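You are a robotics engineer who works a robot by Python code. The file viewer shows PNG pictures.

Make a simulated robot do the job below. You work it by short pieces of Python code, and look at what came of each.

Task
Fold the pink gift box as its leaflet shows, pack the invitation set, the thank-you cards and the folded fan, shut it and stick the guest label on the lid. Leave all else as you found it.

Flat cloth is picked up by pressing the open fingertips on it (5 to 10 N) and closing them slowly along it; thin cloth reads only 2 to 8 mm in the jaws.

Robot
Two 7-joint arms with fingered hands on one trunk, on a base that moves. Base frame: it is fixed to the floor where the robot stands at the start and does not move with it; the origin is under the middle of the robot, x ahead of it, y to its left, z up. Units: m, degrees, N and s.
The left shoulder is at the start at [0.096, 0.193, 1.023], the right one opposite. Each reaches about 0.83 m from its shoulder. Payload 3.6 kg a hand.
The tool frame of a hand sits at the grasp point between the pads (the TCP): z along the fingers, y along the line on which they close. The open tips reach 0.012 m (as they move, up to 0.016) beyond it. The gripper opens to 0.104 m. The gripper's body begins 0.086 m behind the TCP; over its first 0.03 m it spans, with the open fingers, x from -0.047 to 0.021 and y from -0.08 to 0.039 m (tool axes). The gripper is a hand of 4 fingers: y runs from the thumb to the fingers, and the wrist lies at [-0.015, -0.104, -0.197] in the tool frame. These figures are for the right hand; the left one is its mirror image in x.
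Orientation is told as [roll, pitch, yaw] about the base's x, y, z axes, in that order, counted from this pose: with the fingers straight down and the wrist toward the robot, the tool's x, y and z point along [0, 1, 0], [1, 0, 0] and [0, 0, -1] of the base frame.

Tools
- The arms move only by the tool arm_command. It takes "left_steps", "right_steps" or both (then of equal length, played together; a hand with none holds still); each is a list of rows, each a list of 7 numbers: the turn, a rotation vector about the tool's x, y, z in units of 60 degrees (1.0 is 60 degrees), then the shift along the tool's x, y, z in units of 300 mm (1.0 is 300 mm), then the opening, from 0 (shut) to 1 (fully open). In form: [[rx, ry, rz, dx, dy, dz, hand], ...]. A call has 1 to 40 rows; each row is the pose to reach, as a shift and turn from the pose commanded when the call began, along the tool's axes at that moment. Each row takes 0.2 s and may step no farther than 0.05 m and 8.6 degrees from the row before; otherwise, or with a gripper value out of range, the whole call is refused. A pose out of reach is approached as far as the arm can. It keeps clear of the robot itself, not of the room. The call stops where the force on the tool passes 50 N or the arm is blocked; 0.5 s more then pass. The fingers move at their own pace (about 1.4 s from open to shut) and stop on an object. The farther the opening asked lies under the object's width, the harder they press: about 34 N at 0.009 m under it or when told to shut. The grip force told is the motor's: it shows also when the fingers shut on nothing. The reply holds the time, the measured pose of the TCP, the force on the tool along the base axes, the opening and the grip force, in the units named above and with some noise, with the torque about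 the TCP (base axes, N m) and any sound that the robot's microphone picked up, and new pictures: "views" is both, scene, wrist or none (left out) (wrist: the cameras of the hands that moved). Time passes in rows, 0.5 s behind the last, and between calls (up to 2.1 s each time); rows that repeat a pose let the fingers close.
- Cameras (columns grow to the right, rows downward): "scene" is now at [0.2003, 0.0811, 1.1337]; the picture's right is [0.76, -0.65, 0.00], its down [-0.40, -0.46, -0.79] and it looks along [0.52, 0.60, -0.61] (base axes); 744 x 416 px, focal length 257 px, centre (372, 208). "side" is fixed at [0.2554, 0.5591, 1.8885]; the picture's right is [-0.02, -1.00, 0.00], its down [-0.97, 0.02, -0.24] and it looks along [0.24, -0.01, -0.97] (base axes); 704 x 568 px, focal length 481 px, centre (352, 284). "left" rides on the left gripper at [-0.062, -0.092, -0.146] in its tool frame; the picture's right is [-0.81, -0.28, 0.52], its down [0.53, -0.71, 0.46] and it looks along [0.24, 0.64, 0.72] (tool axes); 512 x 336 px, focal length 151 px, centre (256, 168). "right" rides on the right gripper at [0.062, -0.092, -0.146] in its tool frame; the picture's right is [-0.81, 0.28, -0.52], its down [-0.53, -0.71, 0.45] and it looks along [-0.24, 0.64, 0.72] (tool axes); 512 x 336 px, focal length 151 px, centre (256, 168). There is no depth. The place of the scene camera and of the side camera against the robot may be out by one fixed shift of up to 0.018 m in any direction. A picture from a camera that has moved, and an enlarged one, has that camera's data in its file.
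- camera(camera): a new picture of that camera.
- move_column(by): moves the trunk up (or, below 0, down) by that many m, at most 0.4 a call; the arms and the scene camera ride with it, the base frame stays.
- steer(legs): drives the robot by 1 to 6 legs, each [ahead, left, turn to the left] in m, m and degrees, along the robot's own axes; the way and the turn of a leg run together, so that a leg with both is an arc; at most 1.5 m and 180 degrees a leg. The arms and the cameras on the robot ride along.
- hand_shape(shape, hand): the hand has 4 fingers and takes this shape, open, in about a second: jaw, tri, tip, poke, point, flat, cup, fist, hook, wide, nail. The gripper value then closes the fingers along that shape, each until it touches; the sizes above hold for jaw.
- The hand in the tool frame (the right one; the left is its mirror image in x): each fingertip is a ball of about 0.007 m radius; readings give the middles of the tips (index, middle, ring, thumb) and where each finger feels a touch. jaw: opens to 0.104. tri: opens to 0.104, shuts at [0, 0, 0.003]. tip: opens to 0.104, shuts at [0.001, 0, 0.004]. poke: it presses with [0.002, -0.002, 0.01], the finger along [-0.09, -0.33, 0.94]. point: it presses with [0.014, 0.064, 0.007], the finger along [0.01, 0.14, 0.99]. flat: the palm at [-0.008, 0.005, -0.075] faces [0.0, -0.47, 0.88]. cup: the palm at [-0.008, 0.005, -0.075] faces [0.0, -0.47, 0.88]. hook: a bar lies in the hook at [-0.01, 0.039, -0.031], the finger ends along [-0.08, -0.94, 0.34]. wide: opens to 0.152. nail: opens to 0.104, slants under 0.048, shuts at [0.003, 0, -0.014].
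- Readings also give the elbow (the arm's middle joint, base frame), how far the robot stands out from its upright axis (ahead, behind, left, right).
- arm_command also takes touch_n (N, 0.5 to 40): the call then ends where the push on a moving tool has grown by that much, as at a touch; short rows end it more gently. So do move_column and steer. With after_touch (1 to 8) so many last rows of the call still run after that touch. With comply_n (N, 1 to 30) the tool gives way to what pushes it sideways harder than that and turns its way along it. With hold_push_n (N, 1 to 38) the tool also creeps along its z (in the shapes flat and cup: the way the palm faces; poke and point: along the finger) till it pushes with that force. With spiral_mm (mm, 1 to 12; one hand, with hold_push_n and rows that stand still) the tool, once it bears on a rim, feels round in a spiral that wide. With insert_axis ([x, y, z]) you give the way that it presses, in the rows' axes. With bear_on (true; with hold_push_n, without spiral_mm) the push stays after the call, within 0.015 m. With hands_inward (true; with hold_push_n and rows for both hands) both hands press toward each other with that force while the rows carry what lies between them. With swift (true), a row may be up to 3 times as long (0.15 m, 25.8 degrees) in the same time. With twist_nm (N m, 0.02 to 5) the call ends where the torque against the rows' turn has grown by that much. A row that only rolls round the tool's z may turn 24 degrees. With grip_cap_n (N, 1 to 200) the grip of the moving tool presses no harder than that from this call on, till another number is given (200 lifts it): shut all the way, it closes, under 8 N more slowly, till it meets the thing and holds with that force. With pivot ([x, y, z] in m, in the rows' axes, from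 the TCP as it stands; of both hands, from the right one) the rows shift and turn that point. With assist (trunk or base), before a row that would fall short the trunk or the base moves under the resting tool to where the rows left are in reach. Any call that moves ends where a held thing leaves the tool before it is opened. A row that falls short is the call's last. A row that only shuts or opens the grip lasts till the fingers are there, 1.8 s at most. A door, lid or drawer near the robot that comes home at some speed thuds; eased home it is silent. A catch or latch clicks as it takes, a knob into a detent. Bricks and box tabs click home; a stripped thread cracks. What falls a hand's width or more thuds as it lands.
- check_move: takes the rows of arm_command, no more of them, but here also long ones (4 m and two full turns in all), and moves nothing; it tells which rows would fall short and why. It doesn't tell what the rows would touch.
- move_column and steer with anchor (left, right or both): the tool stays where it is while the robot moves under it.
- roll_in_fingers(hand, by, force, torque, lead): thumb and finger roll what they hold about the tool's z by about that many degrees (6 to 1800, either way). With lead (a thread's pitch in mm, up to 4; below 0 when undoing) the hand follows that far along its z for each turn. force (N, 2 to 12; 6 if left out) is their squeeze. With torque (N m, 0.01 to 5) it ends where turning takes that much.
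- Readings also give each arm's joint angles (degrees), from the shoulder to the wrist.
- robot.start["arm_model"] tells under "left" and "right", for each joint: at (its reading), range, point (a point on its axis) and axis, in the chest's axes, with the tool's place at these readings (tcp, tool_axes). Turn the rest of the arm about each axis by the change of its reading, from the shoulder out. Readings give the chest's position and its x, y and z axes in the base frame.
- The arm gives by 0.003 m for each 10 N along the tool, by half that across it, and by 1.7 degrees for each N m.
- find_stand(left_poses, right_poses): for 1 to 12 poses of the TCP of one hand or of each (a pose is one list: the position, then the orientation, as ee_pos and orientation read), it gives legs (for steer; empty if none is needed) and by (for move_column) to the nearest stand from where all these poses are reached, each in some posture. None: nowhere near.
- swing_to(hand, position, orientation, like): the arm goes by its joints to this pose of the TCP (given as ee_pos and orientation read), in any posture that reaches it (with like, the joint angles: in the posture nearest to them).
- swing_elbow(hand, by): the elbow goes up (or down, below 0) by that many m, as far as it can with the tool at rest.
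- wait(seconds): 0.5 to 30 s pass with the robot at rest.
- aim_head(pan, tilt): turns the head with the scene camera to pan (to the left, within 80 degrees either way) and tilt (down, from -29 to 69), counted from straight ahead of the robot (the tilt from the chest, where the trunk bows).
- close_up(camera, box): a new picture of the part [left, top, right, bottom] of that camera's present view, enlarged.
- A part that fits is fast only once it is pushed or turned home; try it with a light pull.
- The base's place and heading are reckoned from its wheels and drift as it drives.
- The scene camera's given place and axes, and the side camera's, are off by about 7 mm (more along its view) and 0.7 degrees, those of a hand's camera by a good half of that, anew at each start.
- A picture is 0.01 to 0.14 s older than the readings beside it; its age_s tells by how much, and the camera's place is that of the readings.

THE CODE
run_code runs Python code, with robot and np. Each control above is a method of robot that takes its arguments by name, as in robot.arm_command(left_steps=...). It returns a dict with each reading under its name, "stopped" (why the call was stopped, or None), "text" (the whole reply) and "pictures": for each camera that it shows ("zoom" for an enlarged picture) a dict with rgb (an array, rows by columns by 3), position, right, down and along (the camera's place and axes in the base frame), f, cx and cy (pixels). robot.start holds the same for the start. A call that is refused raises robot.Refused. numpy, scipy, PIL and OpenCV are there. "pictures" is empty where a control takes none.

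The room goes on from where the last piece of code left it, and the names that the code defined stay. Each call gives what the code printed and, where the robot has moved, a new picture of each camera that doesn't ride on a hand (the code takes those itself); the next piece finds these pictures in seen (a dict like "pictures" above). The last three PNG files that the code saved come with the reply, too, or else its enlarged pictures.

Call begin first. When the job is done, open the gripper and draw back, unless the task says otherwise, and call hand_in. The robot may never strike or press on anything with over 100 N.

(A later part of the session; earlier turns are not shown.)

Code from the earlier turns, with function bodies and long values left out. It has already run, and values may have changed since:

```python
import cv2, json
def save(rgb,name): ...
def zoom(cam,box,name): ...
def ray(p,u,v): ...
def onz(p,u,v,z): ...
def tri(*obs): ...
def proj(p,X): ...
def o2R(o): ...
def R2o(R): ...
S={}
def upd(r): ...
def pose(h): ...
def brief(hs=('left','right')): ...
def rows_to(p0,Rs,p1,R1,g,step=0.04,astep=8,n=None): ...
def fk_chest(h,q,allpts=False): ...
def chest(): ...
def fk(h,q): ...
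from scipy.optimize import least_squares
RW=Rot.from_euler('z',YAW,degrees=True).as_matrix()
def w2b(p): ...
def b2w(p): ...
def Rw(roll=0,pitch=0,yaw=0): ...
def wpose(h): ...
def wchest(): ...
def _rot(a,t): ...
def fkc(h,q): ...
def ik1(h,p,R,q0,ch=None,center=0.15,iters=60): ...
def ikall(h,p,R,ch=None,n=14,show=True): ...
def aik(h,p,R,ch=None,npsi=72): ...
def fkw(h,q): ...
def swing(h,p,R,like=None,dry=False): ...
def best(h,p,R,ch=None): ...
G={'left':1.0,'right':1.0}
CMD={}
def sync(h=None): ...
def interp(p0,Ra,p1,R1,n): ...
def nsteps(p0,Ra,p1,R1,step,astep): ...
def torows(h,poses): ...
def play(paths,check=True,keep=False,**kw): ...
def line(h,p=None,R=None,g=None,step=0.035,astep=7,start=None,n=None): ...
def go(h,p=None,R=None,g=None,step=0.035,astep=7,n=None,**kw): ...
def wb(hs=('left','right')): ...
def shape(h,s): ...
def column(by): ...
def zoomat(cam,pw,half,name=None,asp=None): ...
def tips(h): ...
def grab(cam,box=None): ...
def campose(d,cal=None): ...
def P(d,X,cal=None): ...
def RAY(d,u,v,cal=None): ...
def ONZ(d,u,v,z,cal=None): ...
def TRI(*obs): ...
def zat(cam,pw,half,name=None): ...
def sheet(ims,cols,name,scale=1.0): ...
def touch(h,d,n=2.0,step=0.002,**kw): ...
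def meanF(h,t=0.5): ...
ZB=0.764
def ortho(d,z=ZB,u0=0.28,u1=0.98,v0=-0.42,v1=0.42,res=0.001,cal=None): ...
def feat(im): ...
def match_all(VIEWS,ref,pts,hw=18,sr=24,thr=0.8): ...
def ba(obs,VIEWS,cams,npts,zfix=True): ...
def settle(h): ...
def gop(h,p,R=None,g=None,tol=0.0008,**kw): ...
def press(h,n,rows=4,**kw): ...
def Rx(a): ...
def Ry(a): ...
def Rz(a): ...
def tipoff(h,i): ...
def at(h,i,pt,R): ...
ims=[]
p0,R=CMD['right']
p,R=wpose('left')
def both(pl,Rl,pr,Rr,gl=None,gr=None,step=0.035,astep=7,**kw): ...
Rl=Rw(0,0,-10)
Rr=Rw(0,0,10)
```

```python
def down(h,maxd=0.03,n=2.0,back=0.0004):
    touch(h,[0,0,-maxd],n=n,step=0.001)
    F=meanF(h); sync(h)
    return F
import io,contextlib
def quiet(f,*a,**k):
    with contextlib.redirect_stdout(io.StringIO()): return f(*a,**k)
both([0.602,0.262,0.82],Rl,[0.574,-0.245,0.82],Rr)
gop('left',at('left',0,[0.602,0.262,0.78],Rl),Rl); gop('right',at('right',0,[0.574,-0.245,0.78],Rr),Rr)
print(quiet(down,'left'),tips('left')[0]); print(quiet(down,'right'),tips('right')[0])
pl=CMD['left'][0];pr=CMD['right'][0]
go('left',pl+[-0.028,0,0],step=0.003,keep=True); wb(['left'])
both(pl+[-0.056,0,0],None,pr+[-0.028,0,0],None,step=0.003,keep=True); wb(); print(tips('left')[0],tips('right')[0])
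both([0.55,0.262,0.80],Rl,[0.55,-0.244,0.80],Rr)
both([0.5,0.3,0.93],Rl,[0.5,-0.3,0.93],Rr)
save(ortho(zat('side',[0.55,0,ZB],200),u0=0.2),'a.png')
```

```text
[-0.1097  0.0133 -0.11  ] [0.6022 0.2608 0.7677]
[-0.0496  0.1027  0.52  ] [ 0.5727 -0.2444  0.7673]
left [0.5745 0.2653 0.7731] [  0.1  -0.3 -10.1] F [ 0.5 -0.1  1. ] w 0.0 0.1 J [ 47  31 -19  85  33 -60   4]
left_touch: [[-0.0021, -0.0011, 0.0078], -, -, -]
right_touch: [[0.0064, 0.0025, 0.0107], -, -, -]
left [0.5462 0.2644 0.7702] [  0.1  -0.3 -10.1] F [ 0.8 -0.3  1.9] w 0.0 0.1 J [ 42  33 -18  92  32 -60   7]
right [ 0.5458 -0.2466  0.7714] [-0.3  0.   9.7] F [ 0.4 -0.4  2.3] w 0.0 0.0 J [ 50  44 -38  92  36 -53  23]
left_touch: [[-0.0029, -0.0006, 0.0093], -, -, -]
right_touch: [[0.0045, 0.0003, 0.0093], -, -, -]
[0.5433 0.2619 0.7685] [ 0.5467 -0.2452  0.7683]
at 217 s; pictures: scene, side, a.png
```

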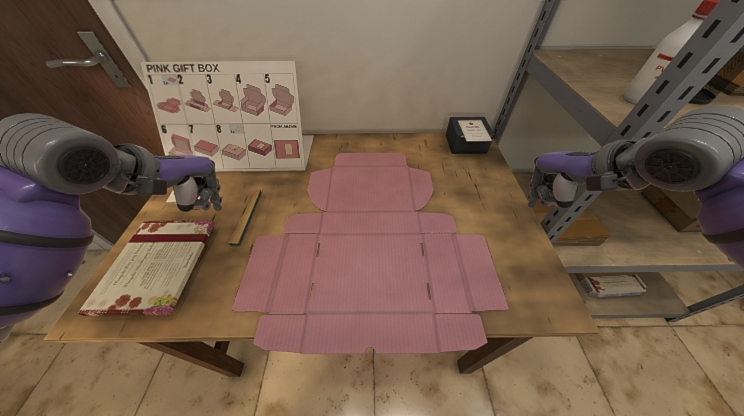

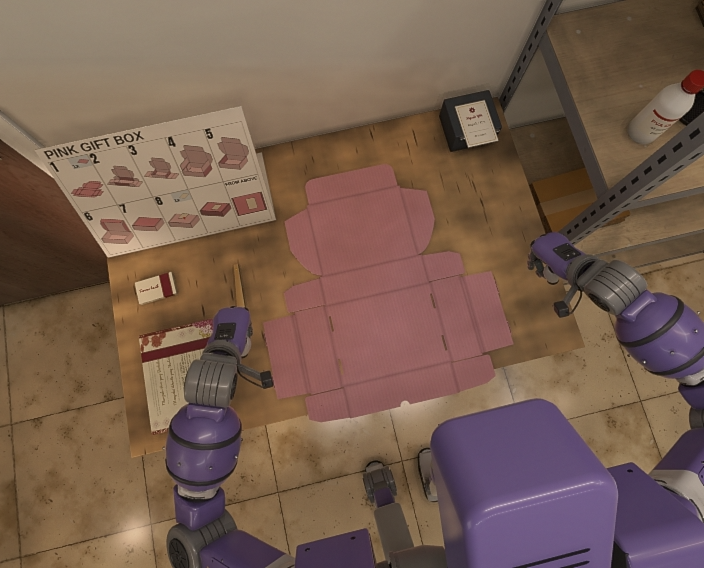

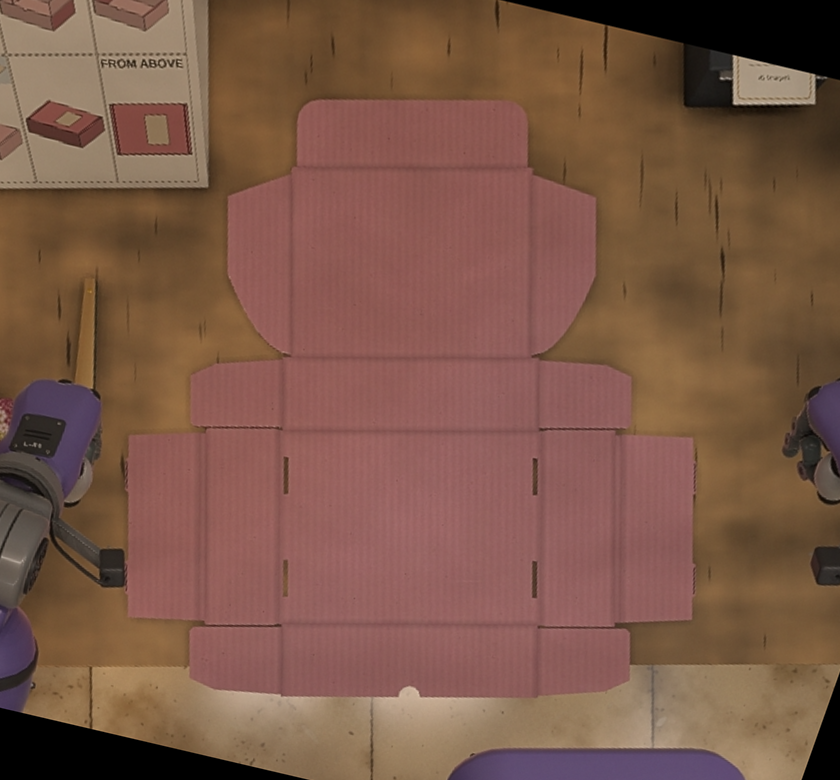

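```python
def orthogrid(d,u0,u1,v0,v1,res,z=ZB,tick=0.01):
    im=ortho(d,z,u0,u1,v0,v1,res).copy()
    for u in np.arange(np.ceil(u0/tick)*tick,u1,tick):
        y=int(round((u1-u)/res)); big=round(u/tick)%5==0
        cv2.line(im,(0,y),(14 if big else 7,y),(255,255,0),1)
        if big: cv2.putText(im,'%.2f'%u,(16,y+4),0,0.4,(255,255,0),1)
    for v in np.arange(np.ceil(v0/tick)*tick,v1,tick):
        x=int(round((v1-v)/res)); big=round(v/tick)%5==0
        cv2.line(im,(x,0),(x,14 if big else 7),(255,255,0),1)
        if big: cv2.putText(im,'%.2f'%v,(x-16,26),0,0.4,(255,255,0),1)
    return im
z=zat('side',[0.47,-0.18,ZB],90); a=orthogrid(z,0.27,0.65,-0.30,-0.08,0.00033333)
a=np.clip((a.astype(float)-60)*2.0,0,255); save(a,'a.png')
z=zat('side',[0.75,-0.1,ZB],80); a=orthogrid(z,0.60,0.90,-0.2,0.02,0.00033333)
a=np.clip((a.astype(float)-60)*2.0,0,255); save(a,'b.png')
```

```text
at 217 s; pictures: a.png, b.png
```

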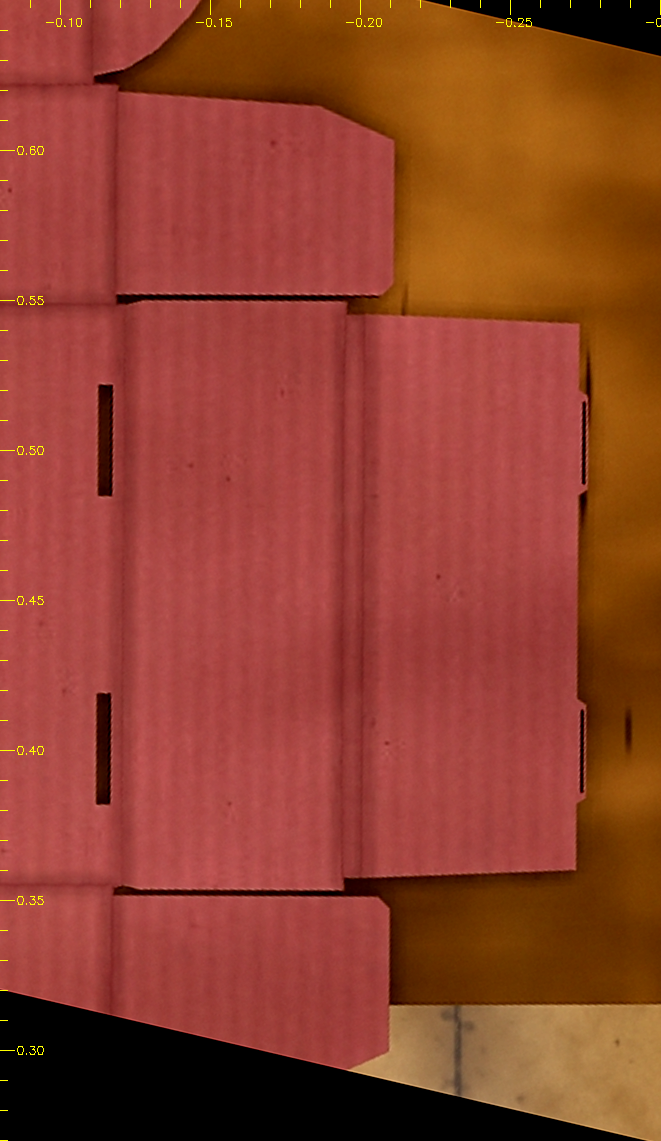

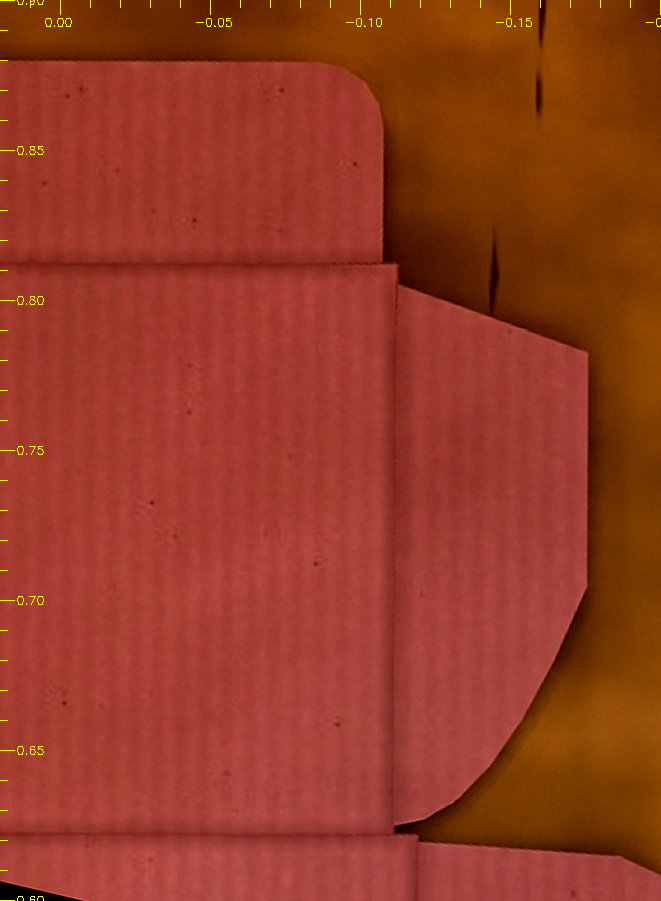

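```python
HX,HY=0.097,0.130; ZM=0.7625
BOX=dict(u=0.452,v=0.0093,yaw=-0.25,F=0,B=0,FL=0,FR=0,BL=0,BR=0,L=0,L1=0,L2=0,R=0,R1=0,R2=0,lid=0,tuck=0,DL=0,DR=0)
def panels(b=None):
    """each panel: origin, a (away from hinge), t (along hinge), n (inner normal), polygon in (a,t)"""
    b=b or BOX; Rb=Rz(b['yaw']); O=np.array([b['u'],b['v'],b.get('z',ZM)]); ex,ey,ez=Rb.T
    out={}
    def child(name,o,a,t,n,poly):
        th=np.radians(b[name]); a2=a*np.cos(th)+n*np.sin(th); n2=n*np.cos(th)-a*np.sin(th)
        out[name]=dict(o=o,a=a2,t=t,n=n2,a0=a,n0=n,poly=np.array(poly,float)); return out[name]
    out['base']=dict(o=O,a=ex,t=ey,n=ez,poly=np.array([(-HX,-HY),(HX,-HY),(HX,HY),(-HX,HY)]))
    rect=lambda L,w:[(0,-w),(L,-w),(L,w),(0,w)]
    ear=[(0,0.003),(0.088,0.003),(0.092,0.007),(0.092,0.055),(0.068,0.066),(0,0.0705)]
    for nm,s,L in(('F',-1,0.0715),('B',1,0.073)):
        w=child(nm,O+s*HX*ex,s*ex,ey,ez,rect(L,0.1275))
        child(nm+'L',w['o']+0.1275*ey,ey,w['a'],w['n'],ear); child(nm+'R',w['o']-0.1275*ey,-ey,w['a'],w['n'],ear)
    w=out['B']; l=child('lid',w['o']+0.073*w['a'],w['a'],ey,w['n'],rect(0.19,0.12))
    child('tuck',l['o']+0.19*l['a'],l['a'],ey,l['n'],[(0,-.115),(.046,-.115),(.061,-.109),(.068,-.093),(.068,.093),(.061,.109),(.046,.115),(0,.115)])
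    dust=[(0,0.003),(0.01,0.005),(0.02,0.011),(0.031,0.022),(0.046,0.045),(0.064,0.083),(0.064,0.160),(0,0.183)]
    child('DL',l['o']+0.12*ey,ey,l['a'],l['n'],dust); child('DR',l['o']-0.12*ey,-ey,l['a'],l['n'],dust)
    for nm,s in(('L',1),('R',-1)):
        w=child(nm,O+s*HY*ey,s*ey,ex,ez,rect(0.074,0.098))
        w=child(nm+'1',w['o']+0.074*w['a'],w['a'],ex,w['n'],rect(0.006,0.0935))
        child(nm+'2',w['o']+0.006*w['a'],w['a'],ex,w['n'],[(0,-.0935),(.072,-.091),(.072,-.068),(.075,-.066),(.075,-.036),(.072,-.034),(.072,.034),(.075,.036),(.075,.066),(.072,.068),(.072,.091),(0,.0935)])
    return out
def ppt(pn,a,t,n=0): return pn['o']+a*pn['a']+t*pn['t']+n*pn['n']
def verts(pn): return pn['o']+pn['poly'][:,:1]*pn['a']+pn['poly'][:,1:]*pn['t']
def overlay(d,b=None,only=None,col=(0,255,255)):
    im=d['rgb'].copy(); o,M=campose(d)
    for k,pn in panels(b).items():
        if only and k not in only: continue
        V=verts(pn)
        if ((V-o)@M[:,2]).min()<0.02: continue
        q=(P(d,V)*8).round().astype(np.int32); cv2.polylines(im,[q],True,col,1,cv2.LINE_AA,3)
    return im
def look(pw=None,hs=130,hd=130,ov=True,name='a.png'):
    global DS,DD
    pw=pw if pw is not None else [BOX['u']+0.02,BOX['v'],0.8]
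    DS=zat('scene',pw,hs);DD=zat('side',pw,hd)
    sheet([overlay(DS),overlay(DD)] if ov else [DS['rgb'],DD['rgb']],2,name)
def ball(name,th,r,t,off=0.0085,b=None):
    """ball centre on the outer face of a panel folded to th"""
    bb=dict(b or BOX);bb[name]=th;pn=panels(bb)[name];return ppt(pn,r,t,-off)
look()
shape('right','nail'); go('right',g=0.55,n=4); print(S['right_fingertips'])
for th,pit in((-15,-40),(0,-40),(45,-35),(90,-30),(140,-25)):
    for yaw in (0,20,35):
        R=Rw(0,pit,yaw); p=at('right',3,ball('F',th,0.055,-0.05),R); q,m,el=best('right',p,R); print(th,yaw,p.round(3),np.round(q),round(m),el.round(2))
```

```text
[[-0.0003, 0.0354, -0.0064], [-0.0089, -0.0047, -0.0472], [-0.0252, -0.0064, -0.056], [-0.0002, -0.0363, -0.0079]]
-15 0 [ 0.337 -0.04   0.757] [  5.  23. -52. 111. -84. -55.  92.] 33 [-0.03 -0.29  0.92]
-15 20 [ 0.335 -0.029  0.757] [  3.  30. -45. 114. -82. -31.  93.] 30 [-0.03 -0.33  0.93]
-15 35 [ 0.331 -0.021  0.757] [  4.  34. -40. 114.  93.  12. -80.] 30 [-0.02 -0.35  0.94]
0 0 [ 0.333 -0.04   0.771] [  4.  23. -53. 114. -82. -56.  89.] 30 [-0.03 -0.29  0.92]
0 20 [ 0.331 -0.029  0.771] [  2.  31. -45. 117. -79. -31.  89.] 27 [-0.03 -0.33  0.94]
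0 35 [ 0.327 -0.021  0.771] [  3.  35. -40. 117. -77. -13.  90.] 27 [-0.02 -0.35  0.95]
45 0 [ 0.344 -0.04   0.81 ] [  4.  22. -49. 125. -67. -57.  71.] 19 [-0.03 -0.29  0.92]
45 20 [ 0.342 -0.028  0.81 ] [  5.  33. -45. 128. -52. -38.  63.] 16 [-0.02 -0.34  0.94]
45 35 [ 0.338 -0.02   0.81 ] [  5.  37. -39. 128. -27. -22.  43.] 16 [-0.01 -0.36  0.95]
90 0 [ 0.382 -0.04   0.829] [ 13.  21. -48. 128. -50. -64.  59.] 16 [ 0.02 -0.28  0.9 ]
90 20 [ 0.379 -0.028  0.829] [ 15.  32. -44. 131. -30. -47.  49.] 13 [ 0.03 -0.33  0.92]
90 35 [ 0.375 -0.02   0.829] [ 15.  36. -39. 130.  -6. -34.  28.] 14 [ 0.04 -0.36  0.94]
140 0 [ 0.428 -0.04   0.813] [ 22.  19. -46. 122. -37. -65.  55.] 22 [ 0.06 -0.27  0.9 ]
140 20 [ 0.425 -0.028  0.813] [ 24.  29. -44. 124. -17. -50.  43.] 20 [ 0.08 -0.32  0.92]
140 35 [ 0.421 -0.019  0.813] [ 26.  33. -40. 122.   6. -39.  22.] 22 [ 0.08 -0.34  0.93]
at 220 s; pictures: scene, side, a.png
```

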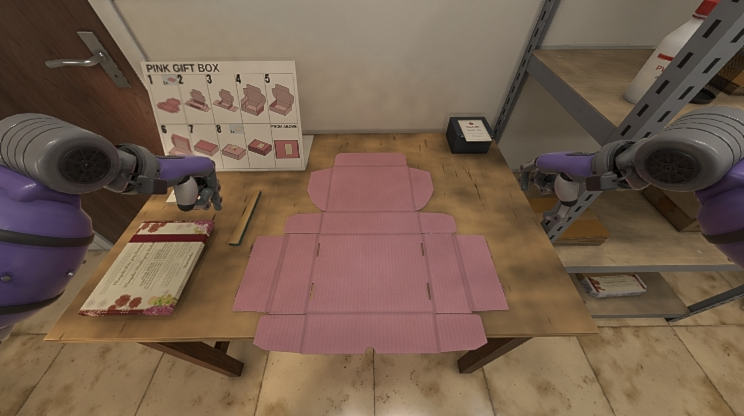

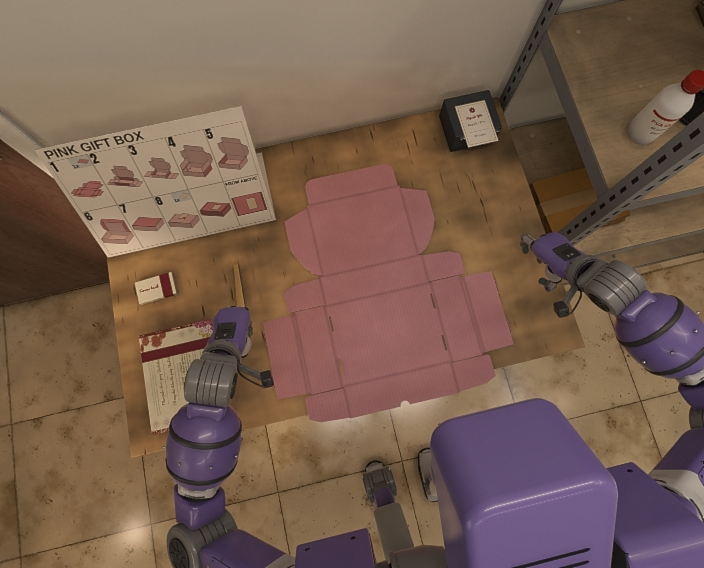

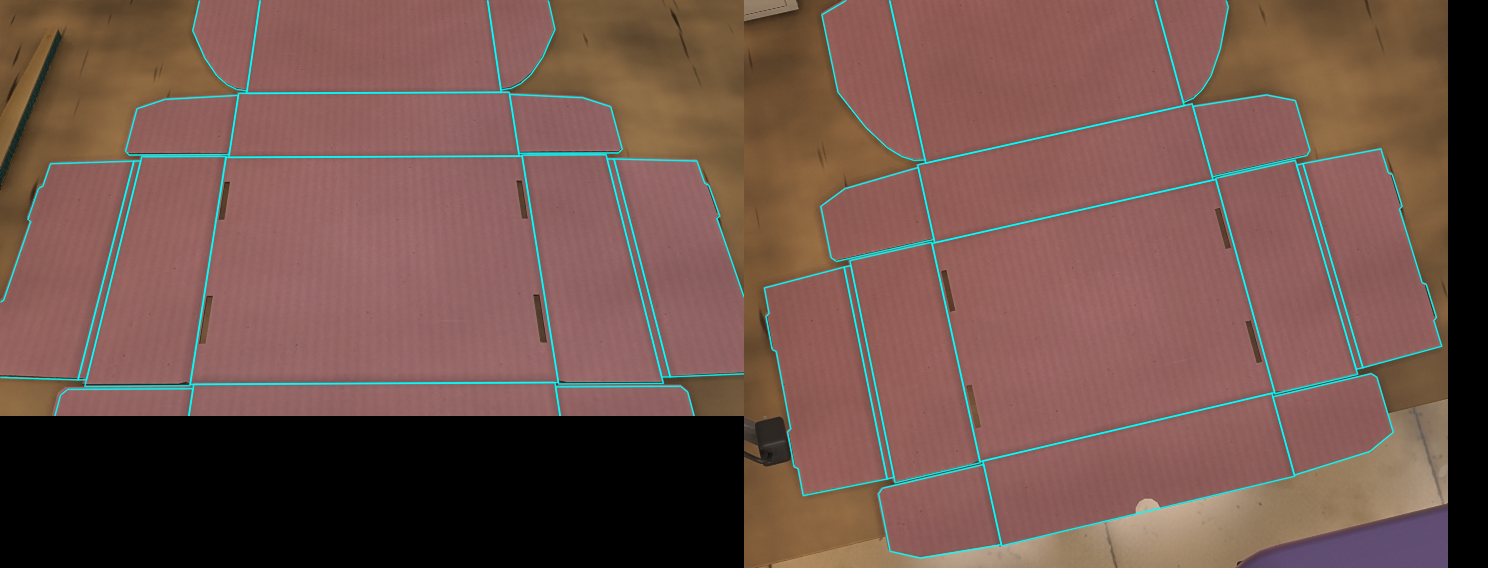

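```python
def hold(h,xy,R,n=7,z0=0.83):
    go(h,[xy[0],xy[1],z0],R); go(h,[xy[0],xy[1],0.783],R)
    quiet(touch,h,[0,0,-0.02],n=2,step=0.001); press(h,n,bear_on=True)
def release(h,dz=0.05):
    sync(h); p,R=CMD[h]; go(h,p+[0,0,dz],R,step=0.012)
shape('left','jaw'); go('left',g=0.0,n=8)
hold('left',[0.475,0.085],Rw(0,0,-60)); wb(['left'])
R=Rw(0,-40,0)
go('right',at('right',3,[0.33,-0.06,0.86],Rw(0,-30,0)),Rw(0,-30,0))
go('right',at('right',3,[0.262,-0.04,0.80],R),R)
gop('right',at('right',3,[0.262,-0.04,0.745],R),R)
gop('right',at('right',3,[0.298,-0.04,0.745],R),R,step=0.01); wb(['right']); print(tips('right'))
zat('right',tips('right')[3],100,'b.png')
```

```text
left [0.4763 0.0839 0.774 ] [ -0.1  -0.4 -59.9] F [-0.4 -1.3  6.3] w 0.0001 33.9 J [ 47  29 -35  97  52 -65 -28]
right [ 0.3318 -0.0392  0.762 ] [ -0.1 -39.9   0.1] F [-0.2 -0.1  0.5] w 0.0571 0.0 J [ 16  29 -67 112 -77 -68  94]
[[ 0.3548 -0.0395  0.7896]
 [ 0.2979 -0.0481  0.7952]
 [ 0.2909 -0.0644  0.8009]
 [ 0.2988 -0.0395  0.7448]]
at 243 s; pictures: scene, side, b.png
```

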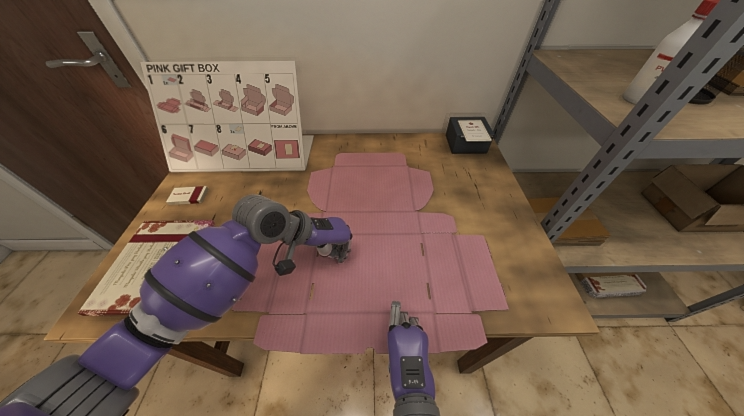

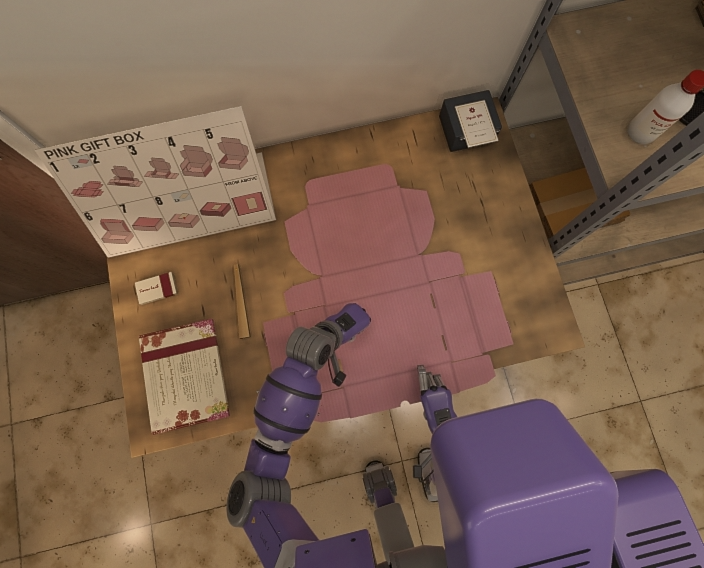

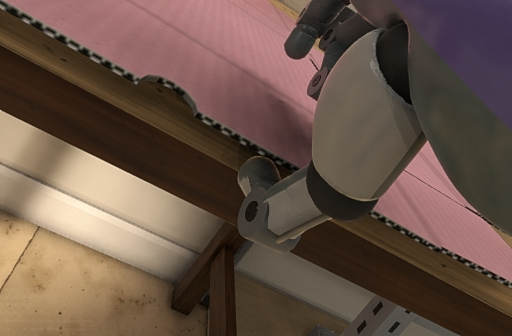

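```python
TH=tipoff('right',3)
def Farc(ths,r=0.057,t=-0.05):
    out=[]
    for th in ths:
        R=Rw(0,np.interp(th,[0,90,140],[-40,-30,-25]),0); out.append((ball('F',th,r,t)-R@TH,R,G['right']))
    return out
for a,b in((-6,20),(20,45),(45,75),(75,100)):
    play({'right':Farc(np.linspace(a,b,8))},keep=True); F=meanF('right',1.0); print(b,F.round(2),tips('right')[3],ball('F',b,0.057,-0.05),S.get('right_touch'))
BOX['F']=100; look(name='a.png')
play({'right':Farc(np.linspace(100,40,12))},keep=True)
look(name='b.png')
```

```text
20 [ 0.15  0.55 -2.82] [ 0.2959 -0.0405  0.7716] [ 0.2983 -0.04    0.774 ] [None, None, None, [0.0001, -0.0322, -0.0115]]
45 [-3.44 -1.31 -3.05] [ 0.307  -0.0399  0.795 ] [ 0.3085 -0.0401  0.7968] [None, None, None, [-0.0002, -0.0314, -0.0112]]
75 [-5.68 -3.06 -3.06] [ 0.3313 -0.0408  0.8143] [ 0.3318 -0.0402  0.8154] [None, None, None, [0.0011, -0.0309, -0.0112]]
100 [-6.41 -3.86 -3.51] [ 0.3529 -0.0404  0.8184] [ 0.3563 -0.0403  0.8201] [None, None, None, [0.0011, -0.0311, -0.0102]]
at 258 s; pictures: scene, side, a.png, b.png
```

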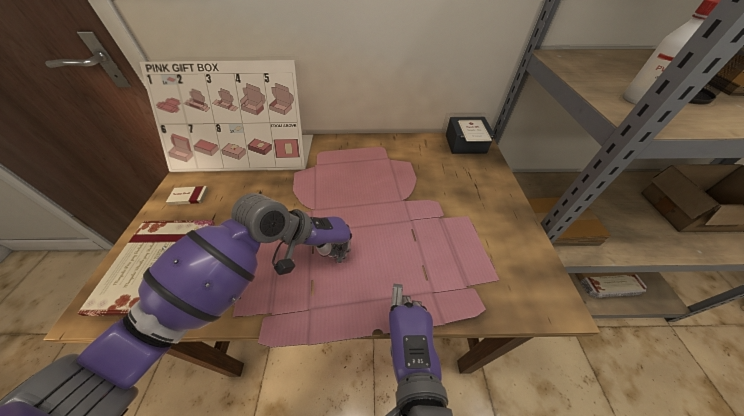

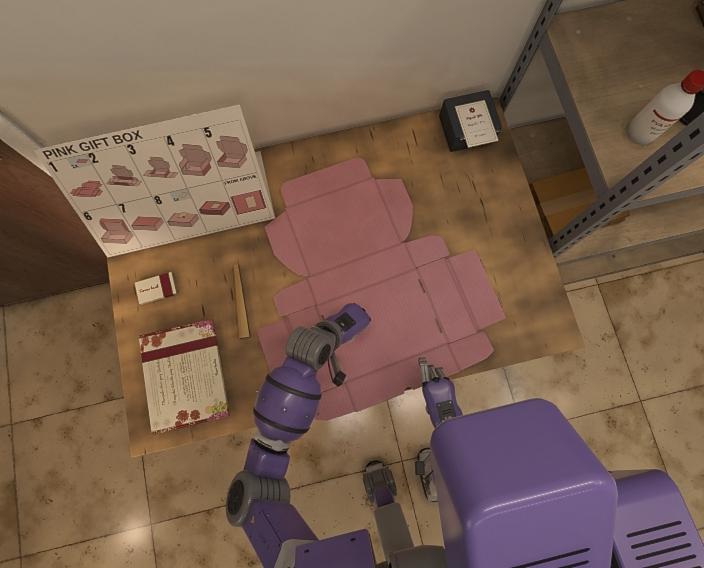

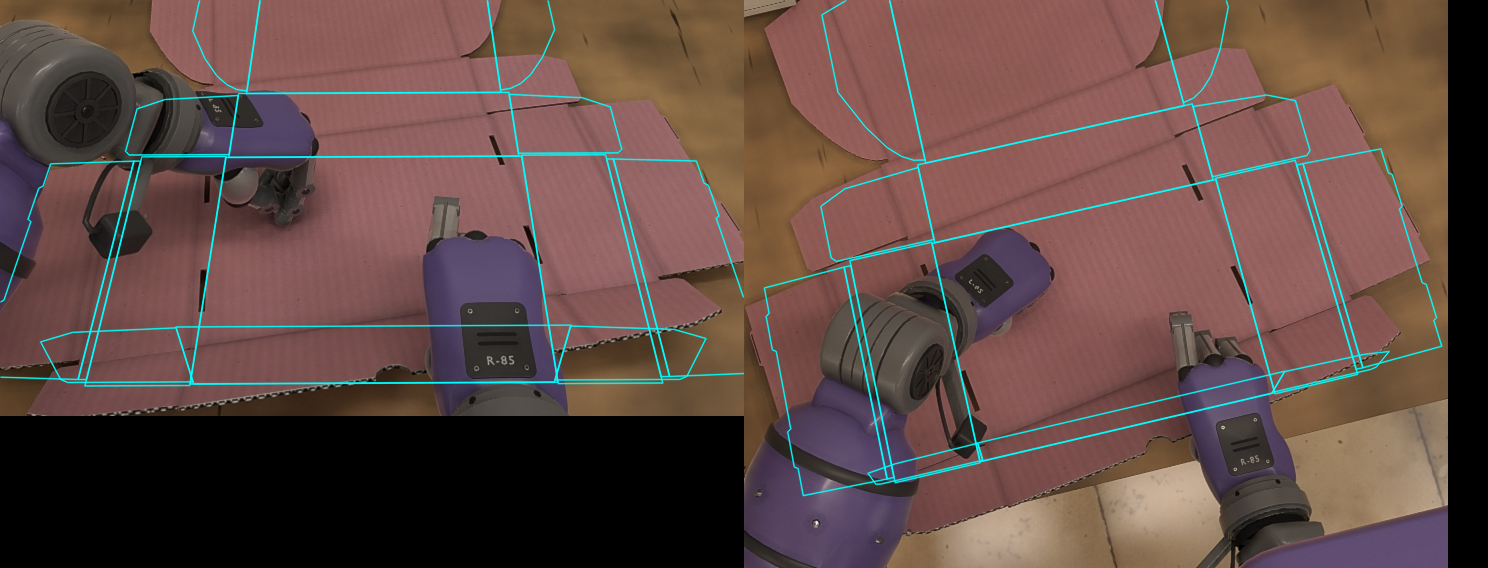

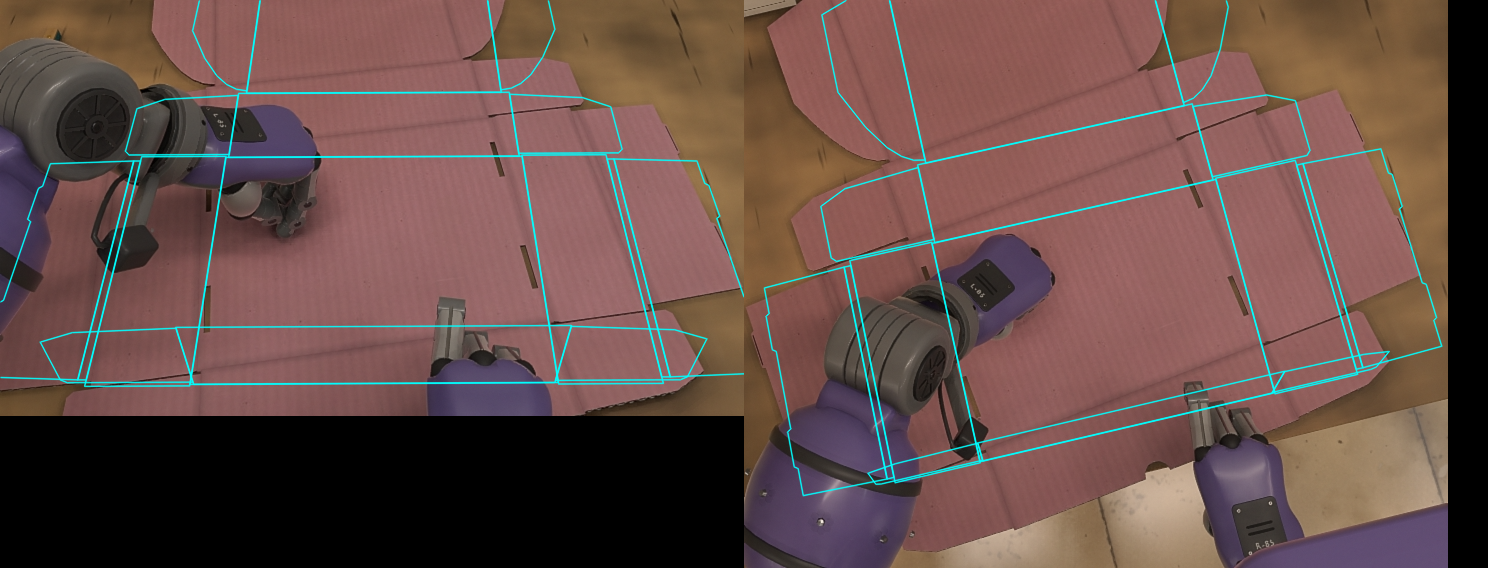

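```python
wb()
R=Rw(0,-40,0)
go('right',at('right',3,[0.28,-0.04,0.765],R),R,step=0.006); wb(['right'])
go('right',at('right',3,[0.255,-0.05,0.765],R),R,step=0.01)
go('right',at('right',3,[0.255,-0.05,0.83],R),R)
go('right',[0.42,-0.25,0.93],Rw(0,-10,20))
release('left'); go('left',[0.45,0.28,0.93],Rw(0,0,-20))
def slots(d=None):
    """pose of the floor from its slots, seen from the side camera"""
    d=d or zat('side',[BOX['u'],BOX['v'],ZB],110)
    res=0.0005;u0,u1,v0,v1=BOX['u']-0.16,BOX['u']+0.16,BOX['v']-0.2,BOX['v']+0.2
    im=ortho(d,ZB-0.0005,u0,u1,v0,v1,res).astype(float)+3
    a=cv2.GaussianBlur(im[...,2]/im[...,1],(0,0),1); g=cv2.GaussianBlur(im.mean(-1),(0,0),1)
    m=((g<0.72*cv2.GaussianBlur(g,(0,0),12))|(a<0.85)).astype(np.uint8)
    n,lab,st,cen=cv2.connectedComponentsWithStats(m);C=[]
    for i in range(1,n):
        if 400<st[i,4]<1100:
            pts_=np.argwhere(lab==i);ev=np.sqrt(np.linalg.eigvalsh(np.cov(pts_.T))*12)*res
            if 0.031<ev[1]<0.042 and ev[0]<0.008: C.append([u1-cen[i,1]*res,v1-cen[i,0]*res])
    C=np.array(C);Mod=np.array([[sx*0.0513,sy*0.1242] for sx in(1,-1) for sy in(1,-1)])
    if len(C)<2: print('slots found',len(C)); return None
    x=np.array([BOX['u'],BOX['v'],BOX['yaw']])
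    for it in range(3):
        f=lambda x:(Mod@Rz(x[2])[:2,:2].T+x[:2])
        idx=np.linalg.norm(C[:,None]-f(x)[None],axis=2).argmin(1)
        s=least_squares(lambda x:(f(x)[idx]-C).ravel()*1000,x);x=s.x
    print('floor',x.round(4),'from',len(C),'slots, rms mm',np.sqrt(np.mean(s.fun**2)).round(2))
    BOX.update(u=x[0],v=x[1],yaw=x[2]);return x
BOX.update(u=0.47,v=0.015,yaw=7,F=20); slots(); look(hs=160)
```

```text
left [0.4763 0.0846 0.7756] [  0.    0.  -59.8] F [-0.9  0.2 -0.1] w 0.0001 34.7 J [ 47  29 -35  98  52 -66 -27]
right [ 0.3407 -0.041   0.8059] [  0.  -35.2  -0. ] F [ 0.2 -0.8 -0.1] w 0.0566 0.0 J [ 16  30 -64 124 -65 -70  80]
right [ 0.3111 -0.0399  0.7799] [  0.1 -39.6   0.1] F [-0.4 -0.1 -0.3] w 0.0566 0.1 J [ 13  30 -67 117 -78 -70  91]
CHECK: right hand would fall short: row 3, 4, 5, 6, 7, 8 (row 3: joint 4 at its end (1 is at the shoulder); short by 0.031 m and 5.0 degrees; another posture of the arm reaches the last pose; with assist the robot looks for a place from which the rows are in reach)
right fingertips at the last pose, as now bent (base frame): [[0.457, 0.242, 0.941], [0.423, 0.21, 0.974], [0.428, 0.194, 0.982], [0.396, 0.204, 0.93]]
Traceback (most recent call last):
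  File "code34", line 7, in <module>
    go('right',[0.42,-0.25,0.93],Rw(0,-10,20))
    ~~^^^^^^^^^^^^^^^^^^^^^^^^^^^^^^^^^^^^^^^^
  File "code16", line 48, in go
    return play({h:line(h,p,R,g,step,astep,n=n)},**kw)
  File "code16", line 31, in play
    if 'fall short' in t: print('CHECK:',t); raise RuntimeError('would fall short')
                                             ^^^^^^^^^^^^^^^^^^^^^^^^^^^^^^^^^^^^^^
RuntimeError: would fall short
at 262 s; pictures: scene, side
```

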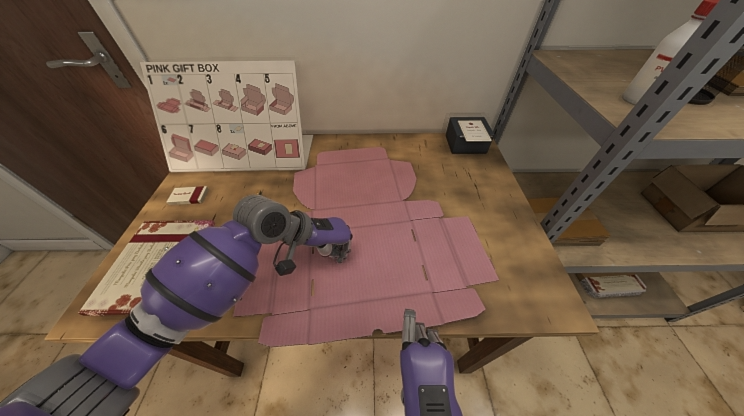

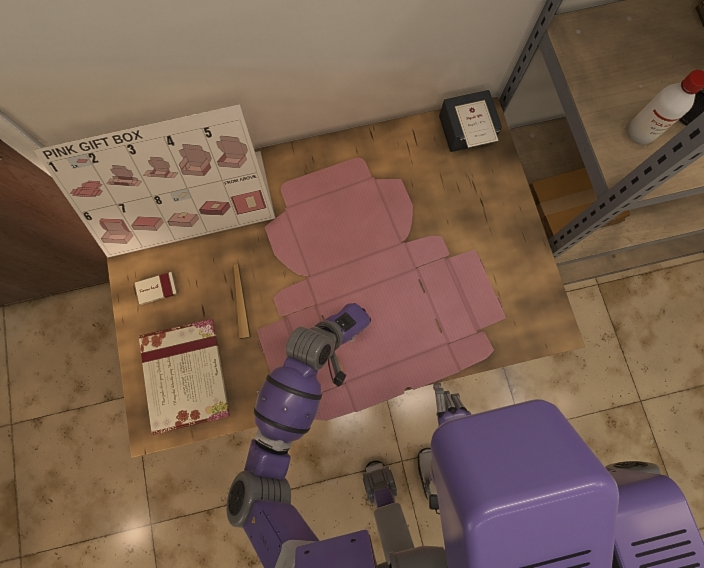

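```python
go('right',[0.40,-0.15,0.86],Rw(0,-25,5)); go('right',[0.46,-0.25,0.92],Rw(0,-10,20))
release('left'); go('left',[0.47,0.28,0.93],Rw(0,0,-20))
def slots(d=None):
    d=d or zat('side',[BOX['u'],BOX['v'],ZB],110)
    res=0.0005;u0,u1,v0,v1=BOX['u']-0.16,BOX['u']+0.16,BOX['v']-0.2,BOX['v']+0.2
    im=ortho(d,ZB-0.0005,u0,u1,v0,v1,res).astype(float)+3
    a=cv2.GaussianBlur(im[...,2]/im[...,1],(0,0),1); g=cv2.GaussianBlur(im.mean(-1),(0,0),1)
    m=((g<0.72*cv2.GaussianBlur(g,(0,0),12))|(a<0.85)).astype(np.uint8)
    n,lab,st,cen=cv2.connectedComponentsWithStats(m);C=[]
    for i in range(1,n):
        if 400<st[i,4]<1100:
            pts_=np.argwhere(lab==i);ev=np.sqrt(np.linalg.eigvalsh(np.cov(pts_.T))*12)*res
            if 0.031<ev[1]<0.042 and ev[0]<0.008: C.append([u1-cen[i,1]*res,v1-cen[i,0]*res])
    C=np.array(C);Mod=np.array([[sx*0.0513,sy*0.1242] for sx in(1,-1) for sy in(1,-1)])
    if len(C)<2: print('slots found',len(C)); return None
    x=np.array([BOX['u'],BOX['v'],BOX['yaw']])
    for it in range(3):
        f=lambda x:(Mod@Rz(x[2])[:2,:2].T+x[:2])
        idx=np.linalg.norm(C[:,None]-f(x)[None],axis=2).argmin(1)
        s=least_squares(lambda x:(f(x)[idx]-C).ravel()*1000,x);x=s.x
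    print('floor',x.round(4),'from',len(C),'slots, rms mm',np.sqrt(np.mean(s.fun**2)).round(2))
    BOX.update(u=x[0],v=x[1],yaw=x[2]);return x
BOX.update(u=0.47,v=0.015,yaw=7,F=20); slots(); look(hs=160)
```

```text
floor [0.4774 0.0182 7.4414] from 4 slots, rms mm 0.3
at 269 s; pictures: scene, side, a.png
```

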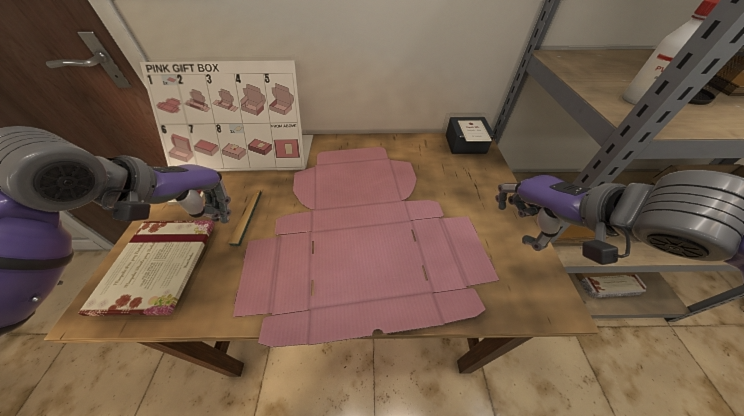

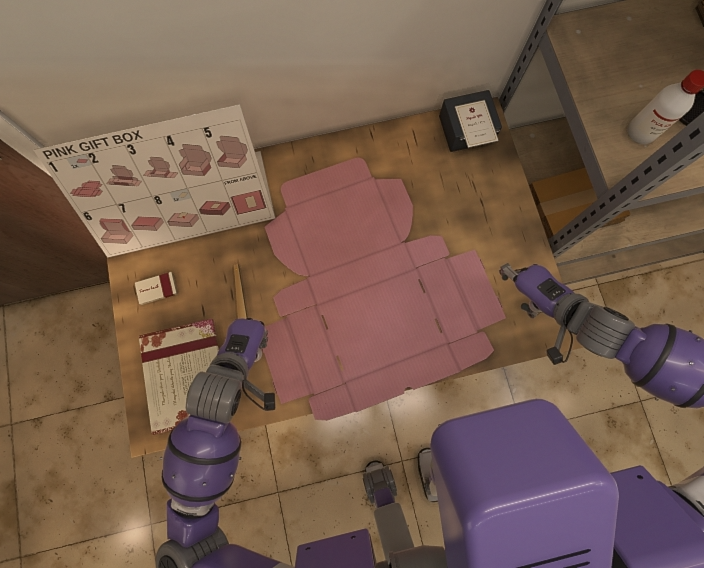

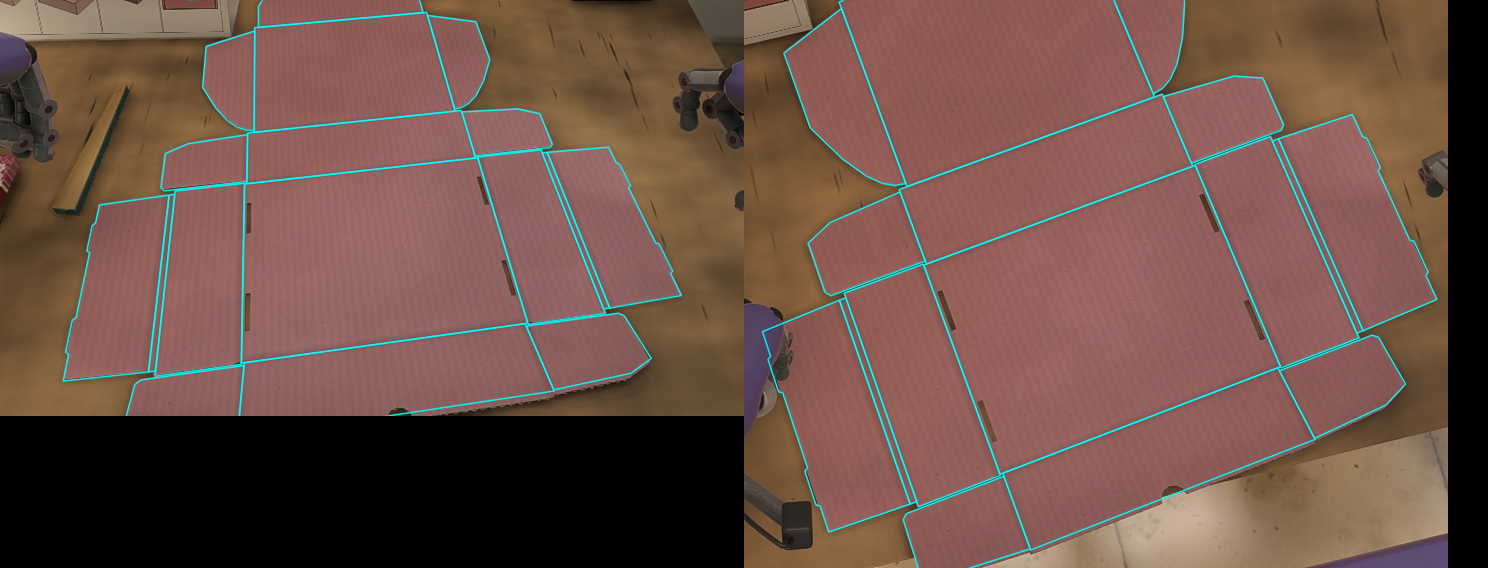

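```python
BOX['F']=15
shape('right','poke')
pn=panels()['R2']; e=ppt(pn,0.04,0.092); print(e)
Rr=Rw(0,0,10)
go('right',[e[0]+0.016,e[1],0.82],Rr); gop('right',at('right',0,[e[0]+0.016,e[1],0.78],Rr),Rr)
print(quiet(down,'right'),tips('right')[0])
p=CMD['right'][0]
go('right',p+[-0.04,-0.008,0],step=0.003,keep=True); slots()
go('right',p+[-0.068,-0.012,0],step=0.003,keep=True); slots()
look(hs=160)
```

```text
[ 0.601  -0.2178  0.7625]
[-0.7263  0.2375  0.37  ] [ 0.6163 -0.2175  0.7672]
floor [0.4679 0.0212 4.0515] from 4 slots, rms mm 0.3
floor [0.4562 0.0249 0.0456] from 4 slots, rms mm 0.3
at 283 s; pictures: scene, side, a.png
```

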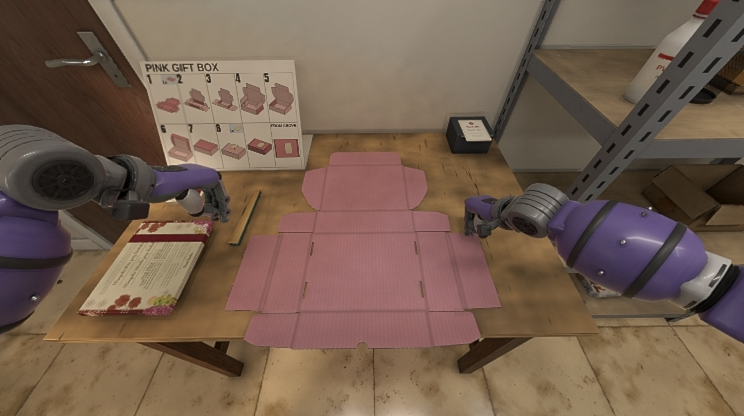

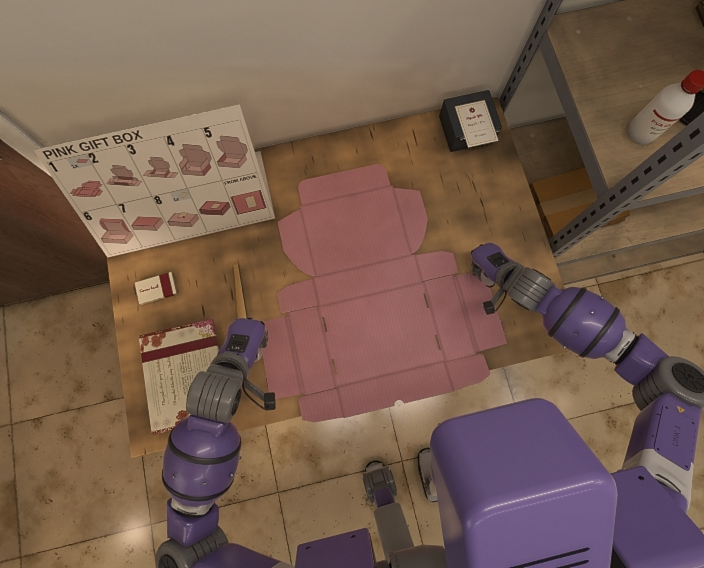

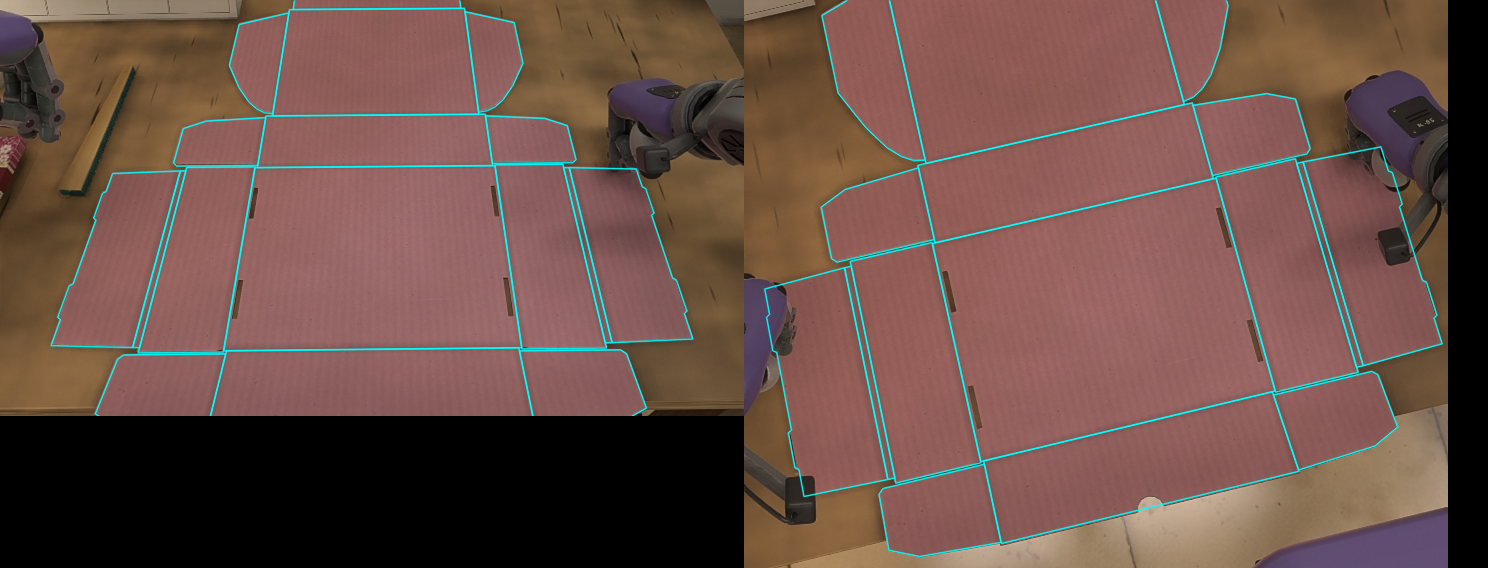

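```python
release('right',0.06); go('right',[0.44,-0.2,0.87],Rw(0,-20,5)); shape('right','nail'); go('right',g=0.55,n=4); TH=tipoff('right',3)
def hold(h,xy,R,n=18,z0=0.85):
    go(h,[xy[0],xy[1],z0],R); go(h,[xy[0],xy[1],0.785],R)
    quiet(touch,h,[0,0,-0.02],n=2,step=0.001); press(h,n,rows=5); print('hold',meanF(h).round(1),wpose(h)[0])
hold('left',[0.44,0.07],Rw(0,0,-75))
R=Rw(0,-40,0)
go('right',at('right',3,[0.31,-0.04,0.84],Rw(0,-35,0)),Rw(0,-35,0))
go('right',at('right',3,[0.266,-0.025,0.80],R),R)
gop('right',at('right',3,[0.266,-0.025,0.757],R),R)
gop('right',at('right',3,ball('F',3,0.057,-0.05),R),R,step=0.01); wb()
for a,b in((3,30),(30,60),(60,90)):
    play({'right':Farc(np.linspace(a,b,8))},keep=True); F=meanF('right',1.0); print(b,F.round(2),(RW.T@np.array(S['left_mean force'])).round(1),tips('right')[3],ball('F',b,0.057,-0.05))
    if np.linalg.norm(F)>8: break
BOX['F']=b; look(hs=160)
```

```text
hold [-2.4  0.6 18.7] [0.4409 0.0697 0.7729]
left [0.441  0.0697 0.7729] [  0.   -0.6 -75. ] F [-2.2  1.3 18. ] w 0.0001 34.0 J [ 48  30 -38  98  61 -68 -41]
right [ 0.3366 -0.0282  0.772 ] [ -0.2 -40.3   0.2] F [ 0.1 -0.7  0.5] w 0.0575 0.0 J [ 26  30 -78 113 -71 -78  94]
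30 [-0.71 -0.27 -4.19] [-2.5  0.6 17.7] [ 0.3065 -0.0278  0.7811] [ 0.3057 -0.0252  0.7836]
60 [-2.56 -0.76 -5.15] [-0.7 -0.5 17.2] [ 0.3235 -0.0274  0.8051] [ 0.3234 -0.0252  0.8076]
90 [-4.37 -0.62 -1.53] [ 0.4 -0.5 16.8] [ 0.3506 -0.0263  0.8166] [ 0.3508 -0.0252  0.8195]
at 312 s; pictures: scene, side, a.png
```

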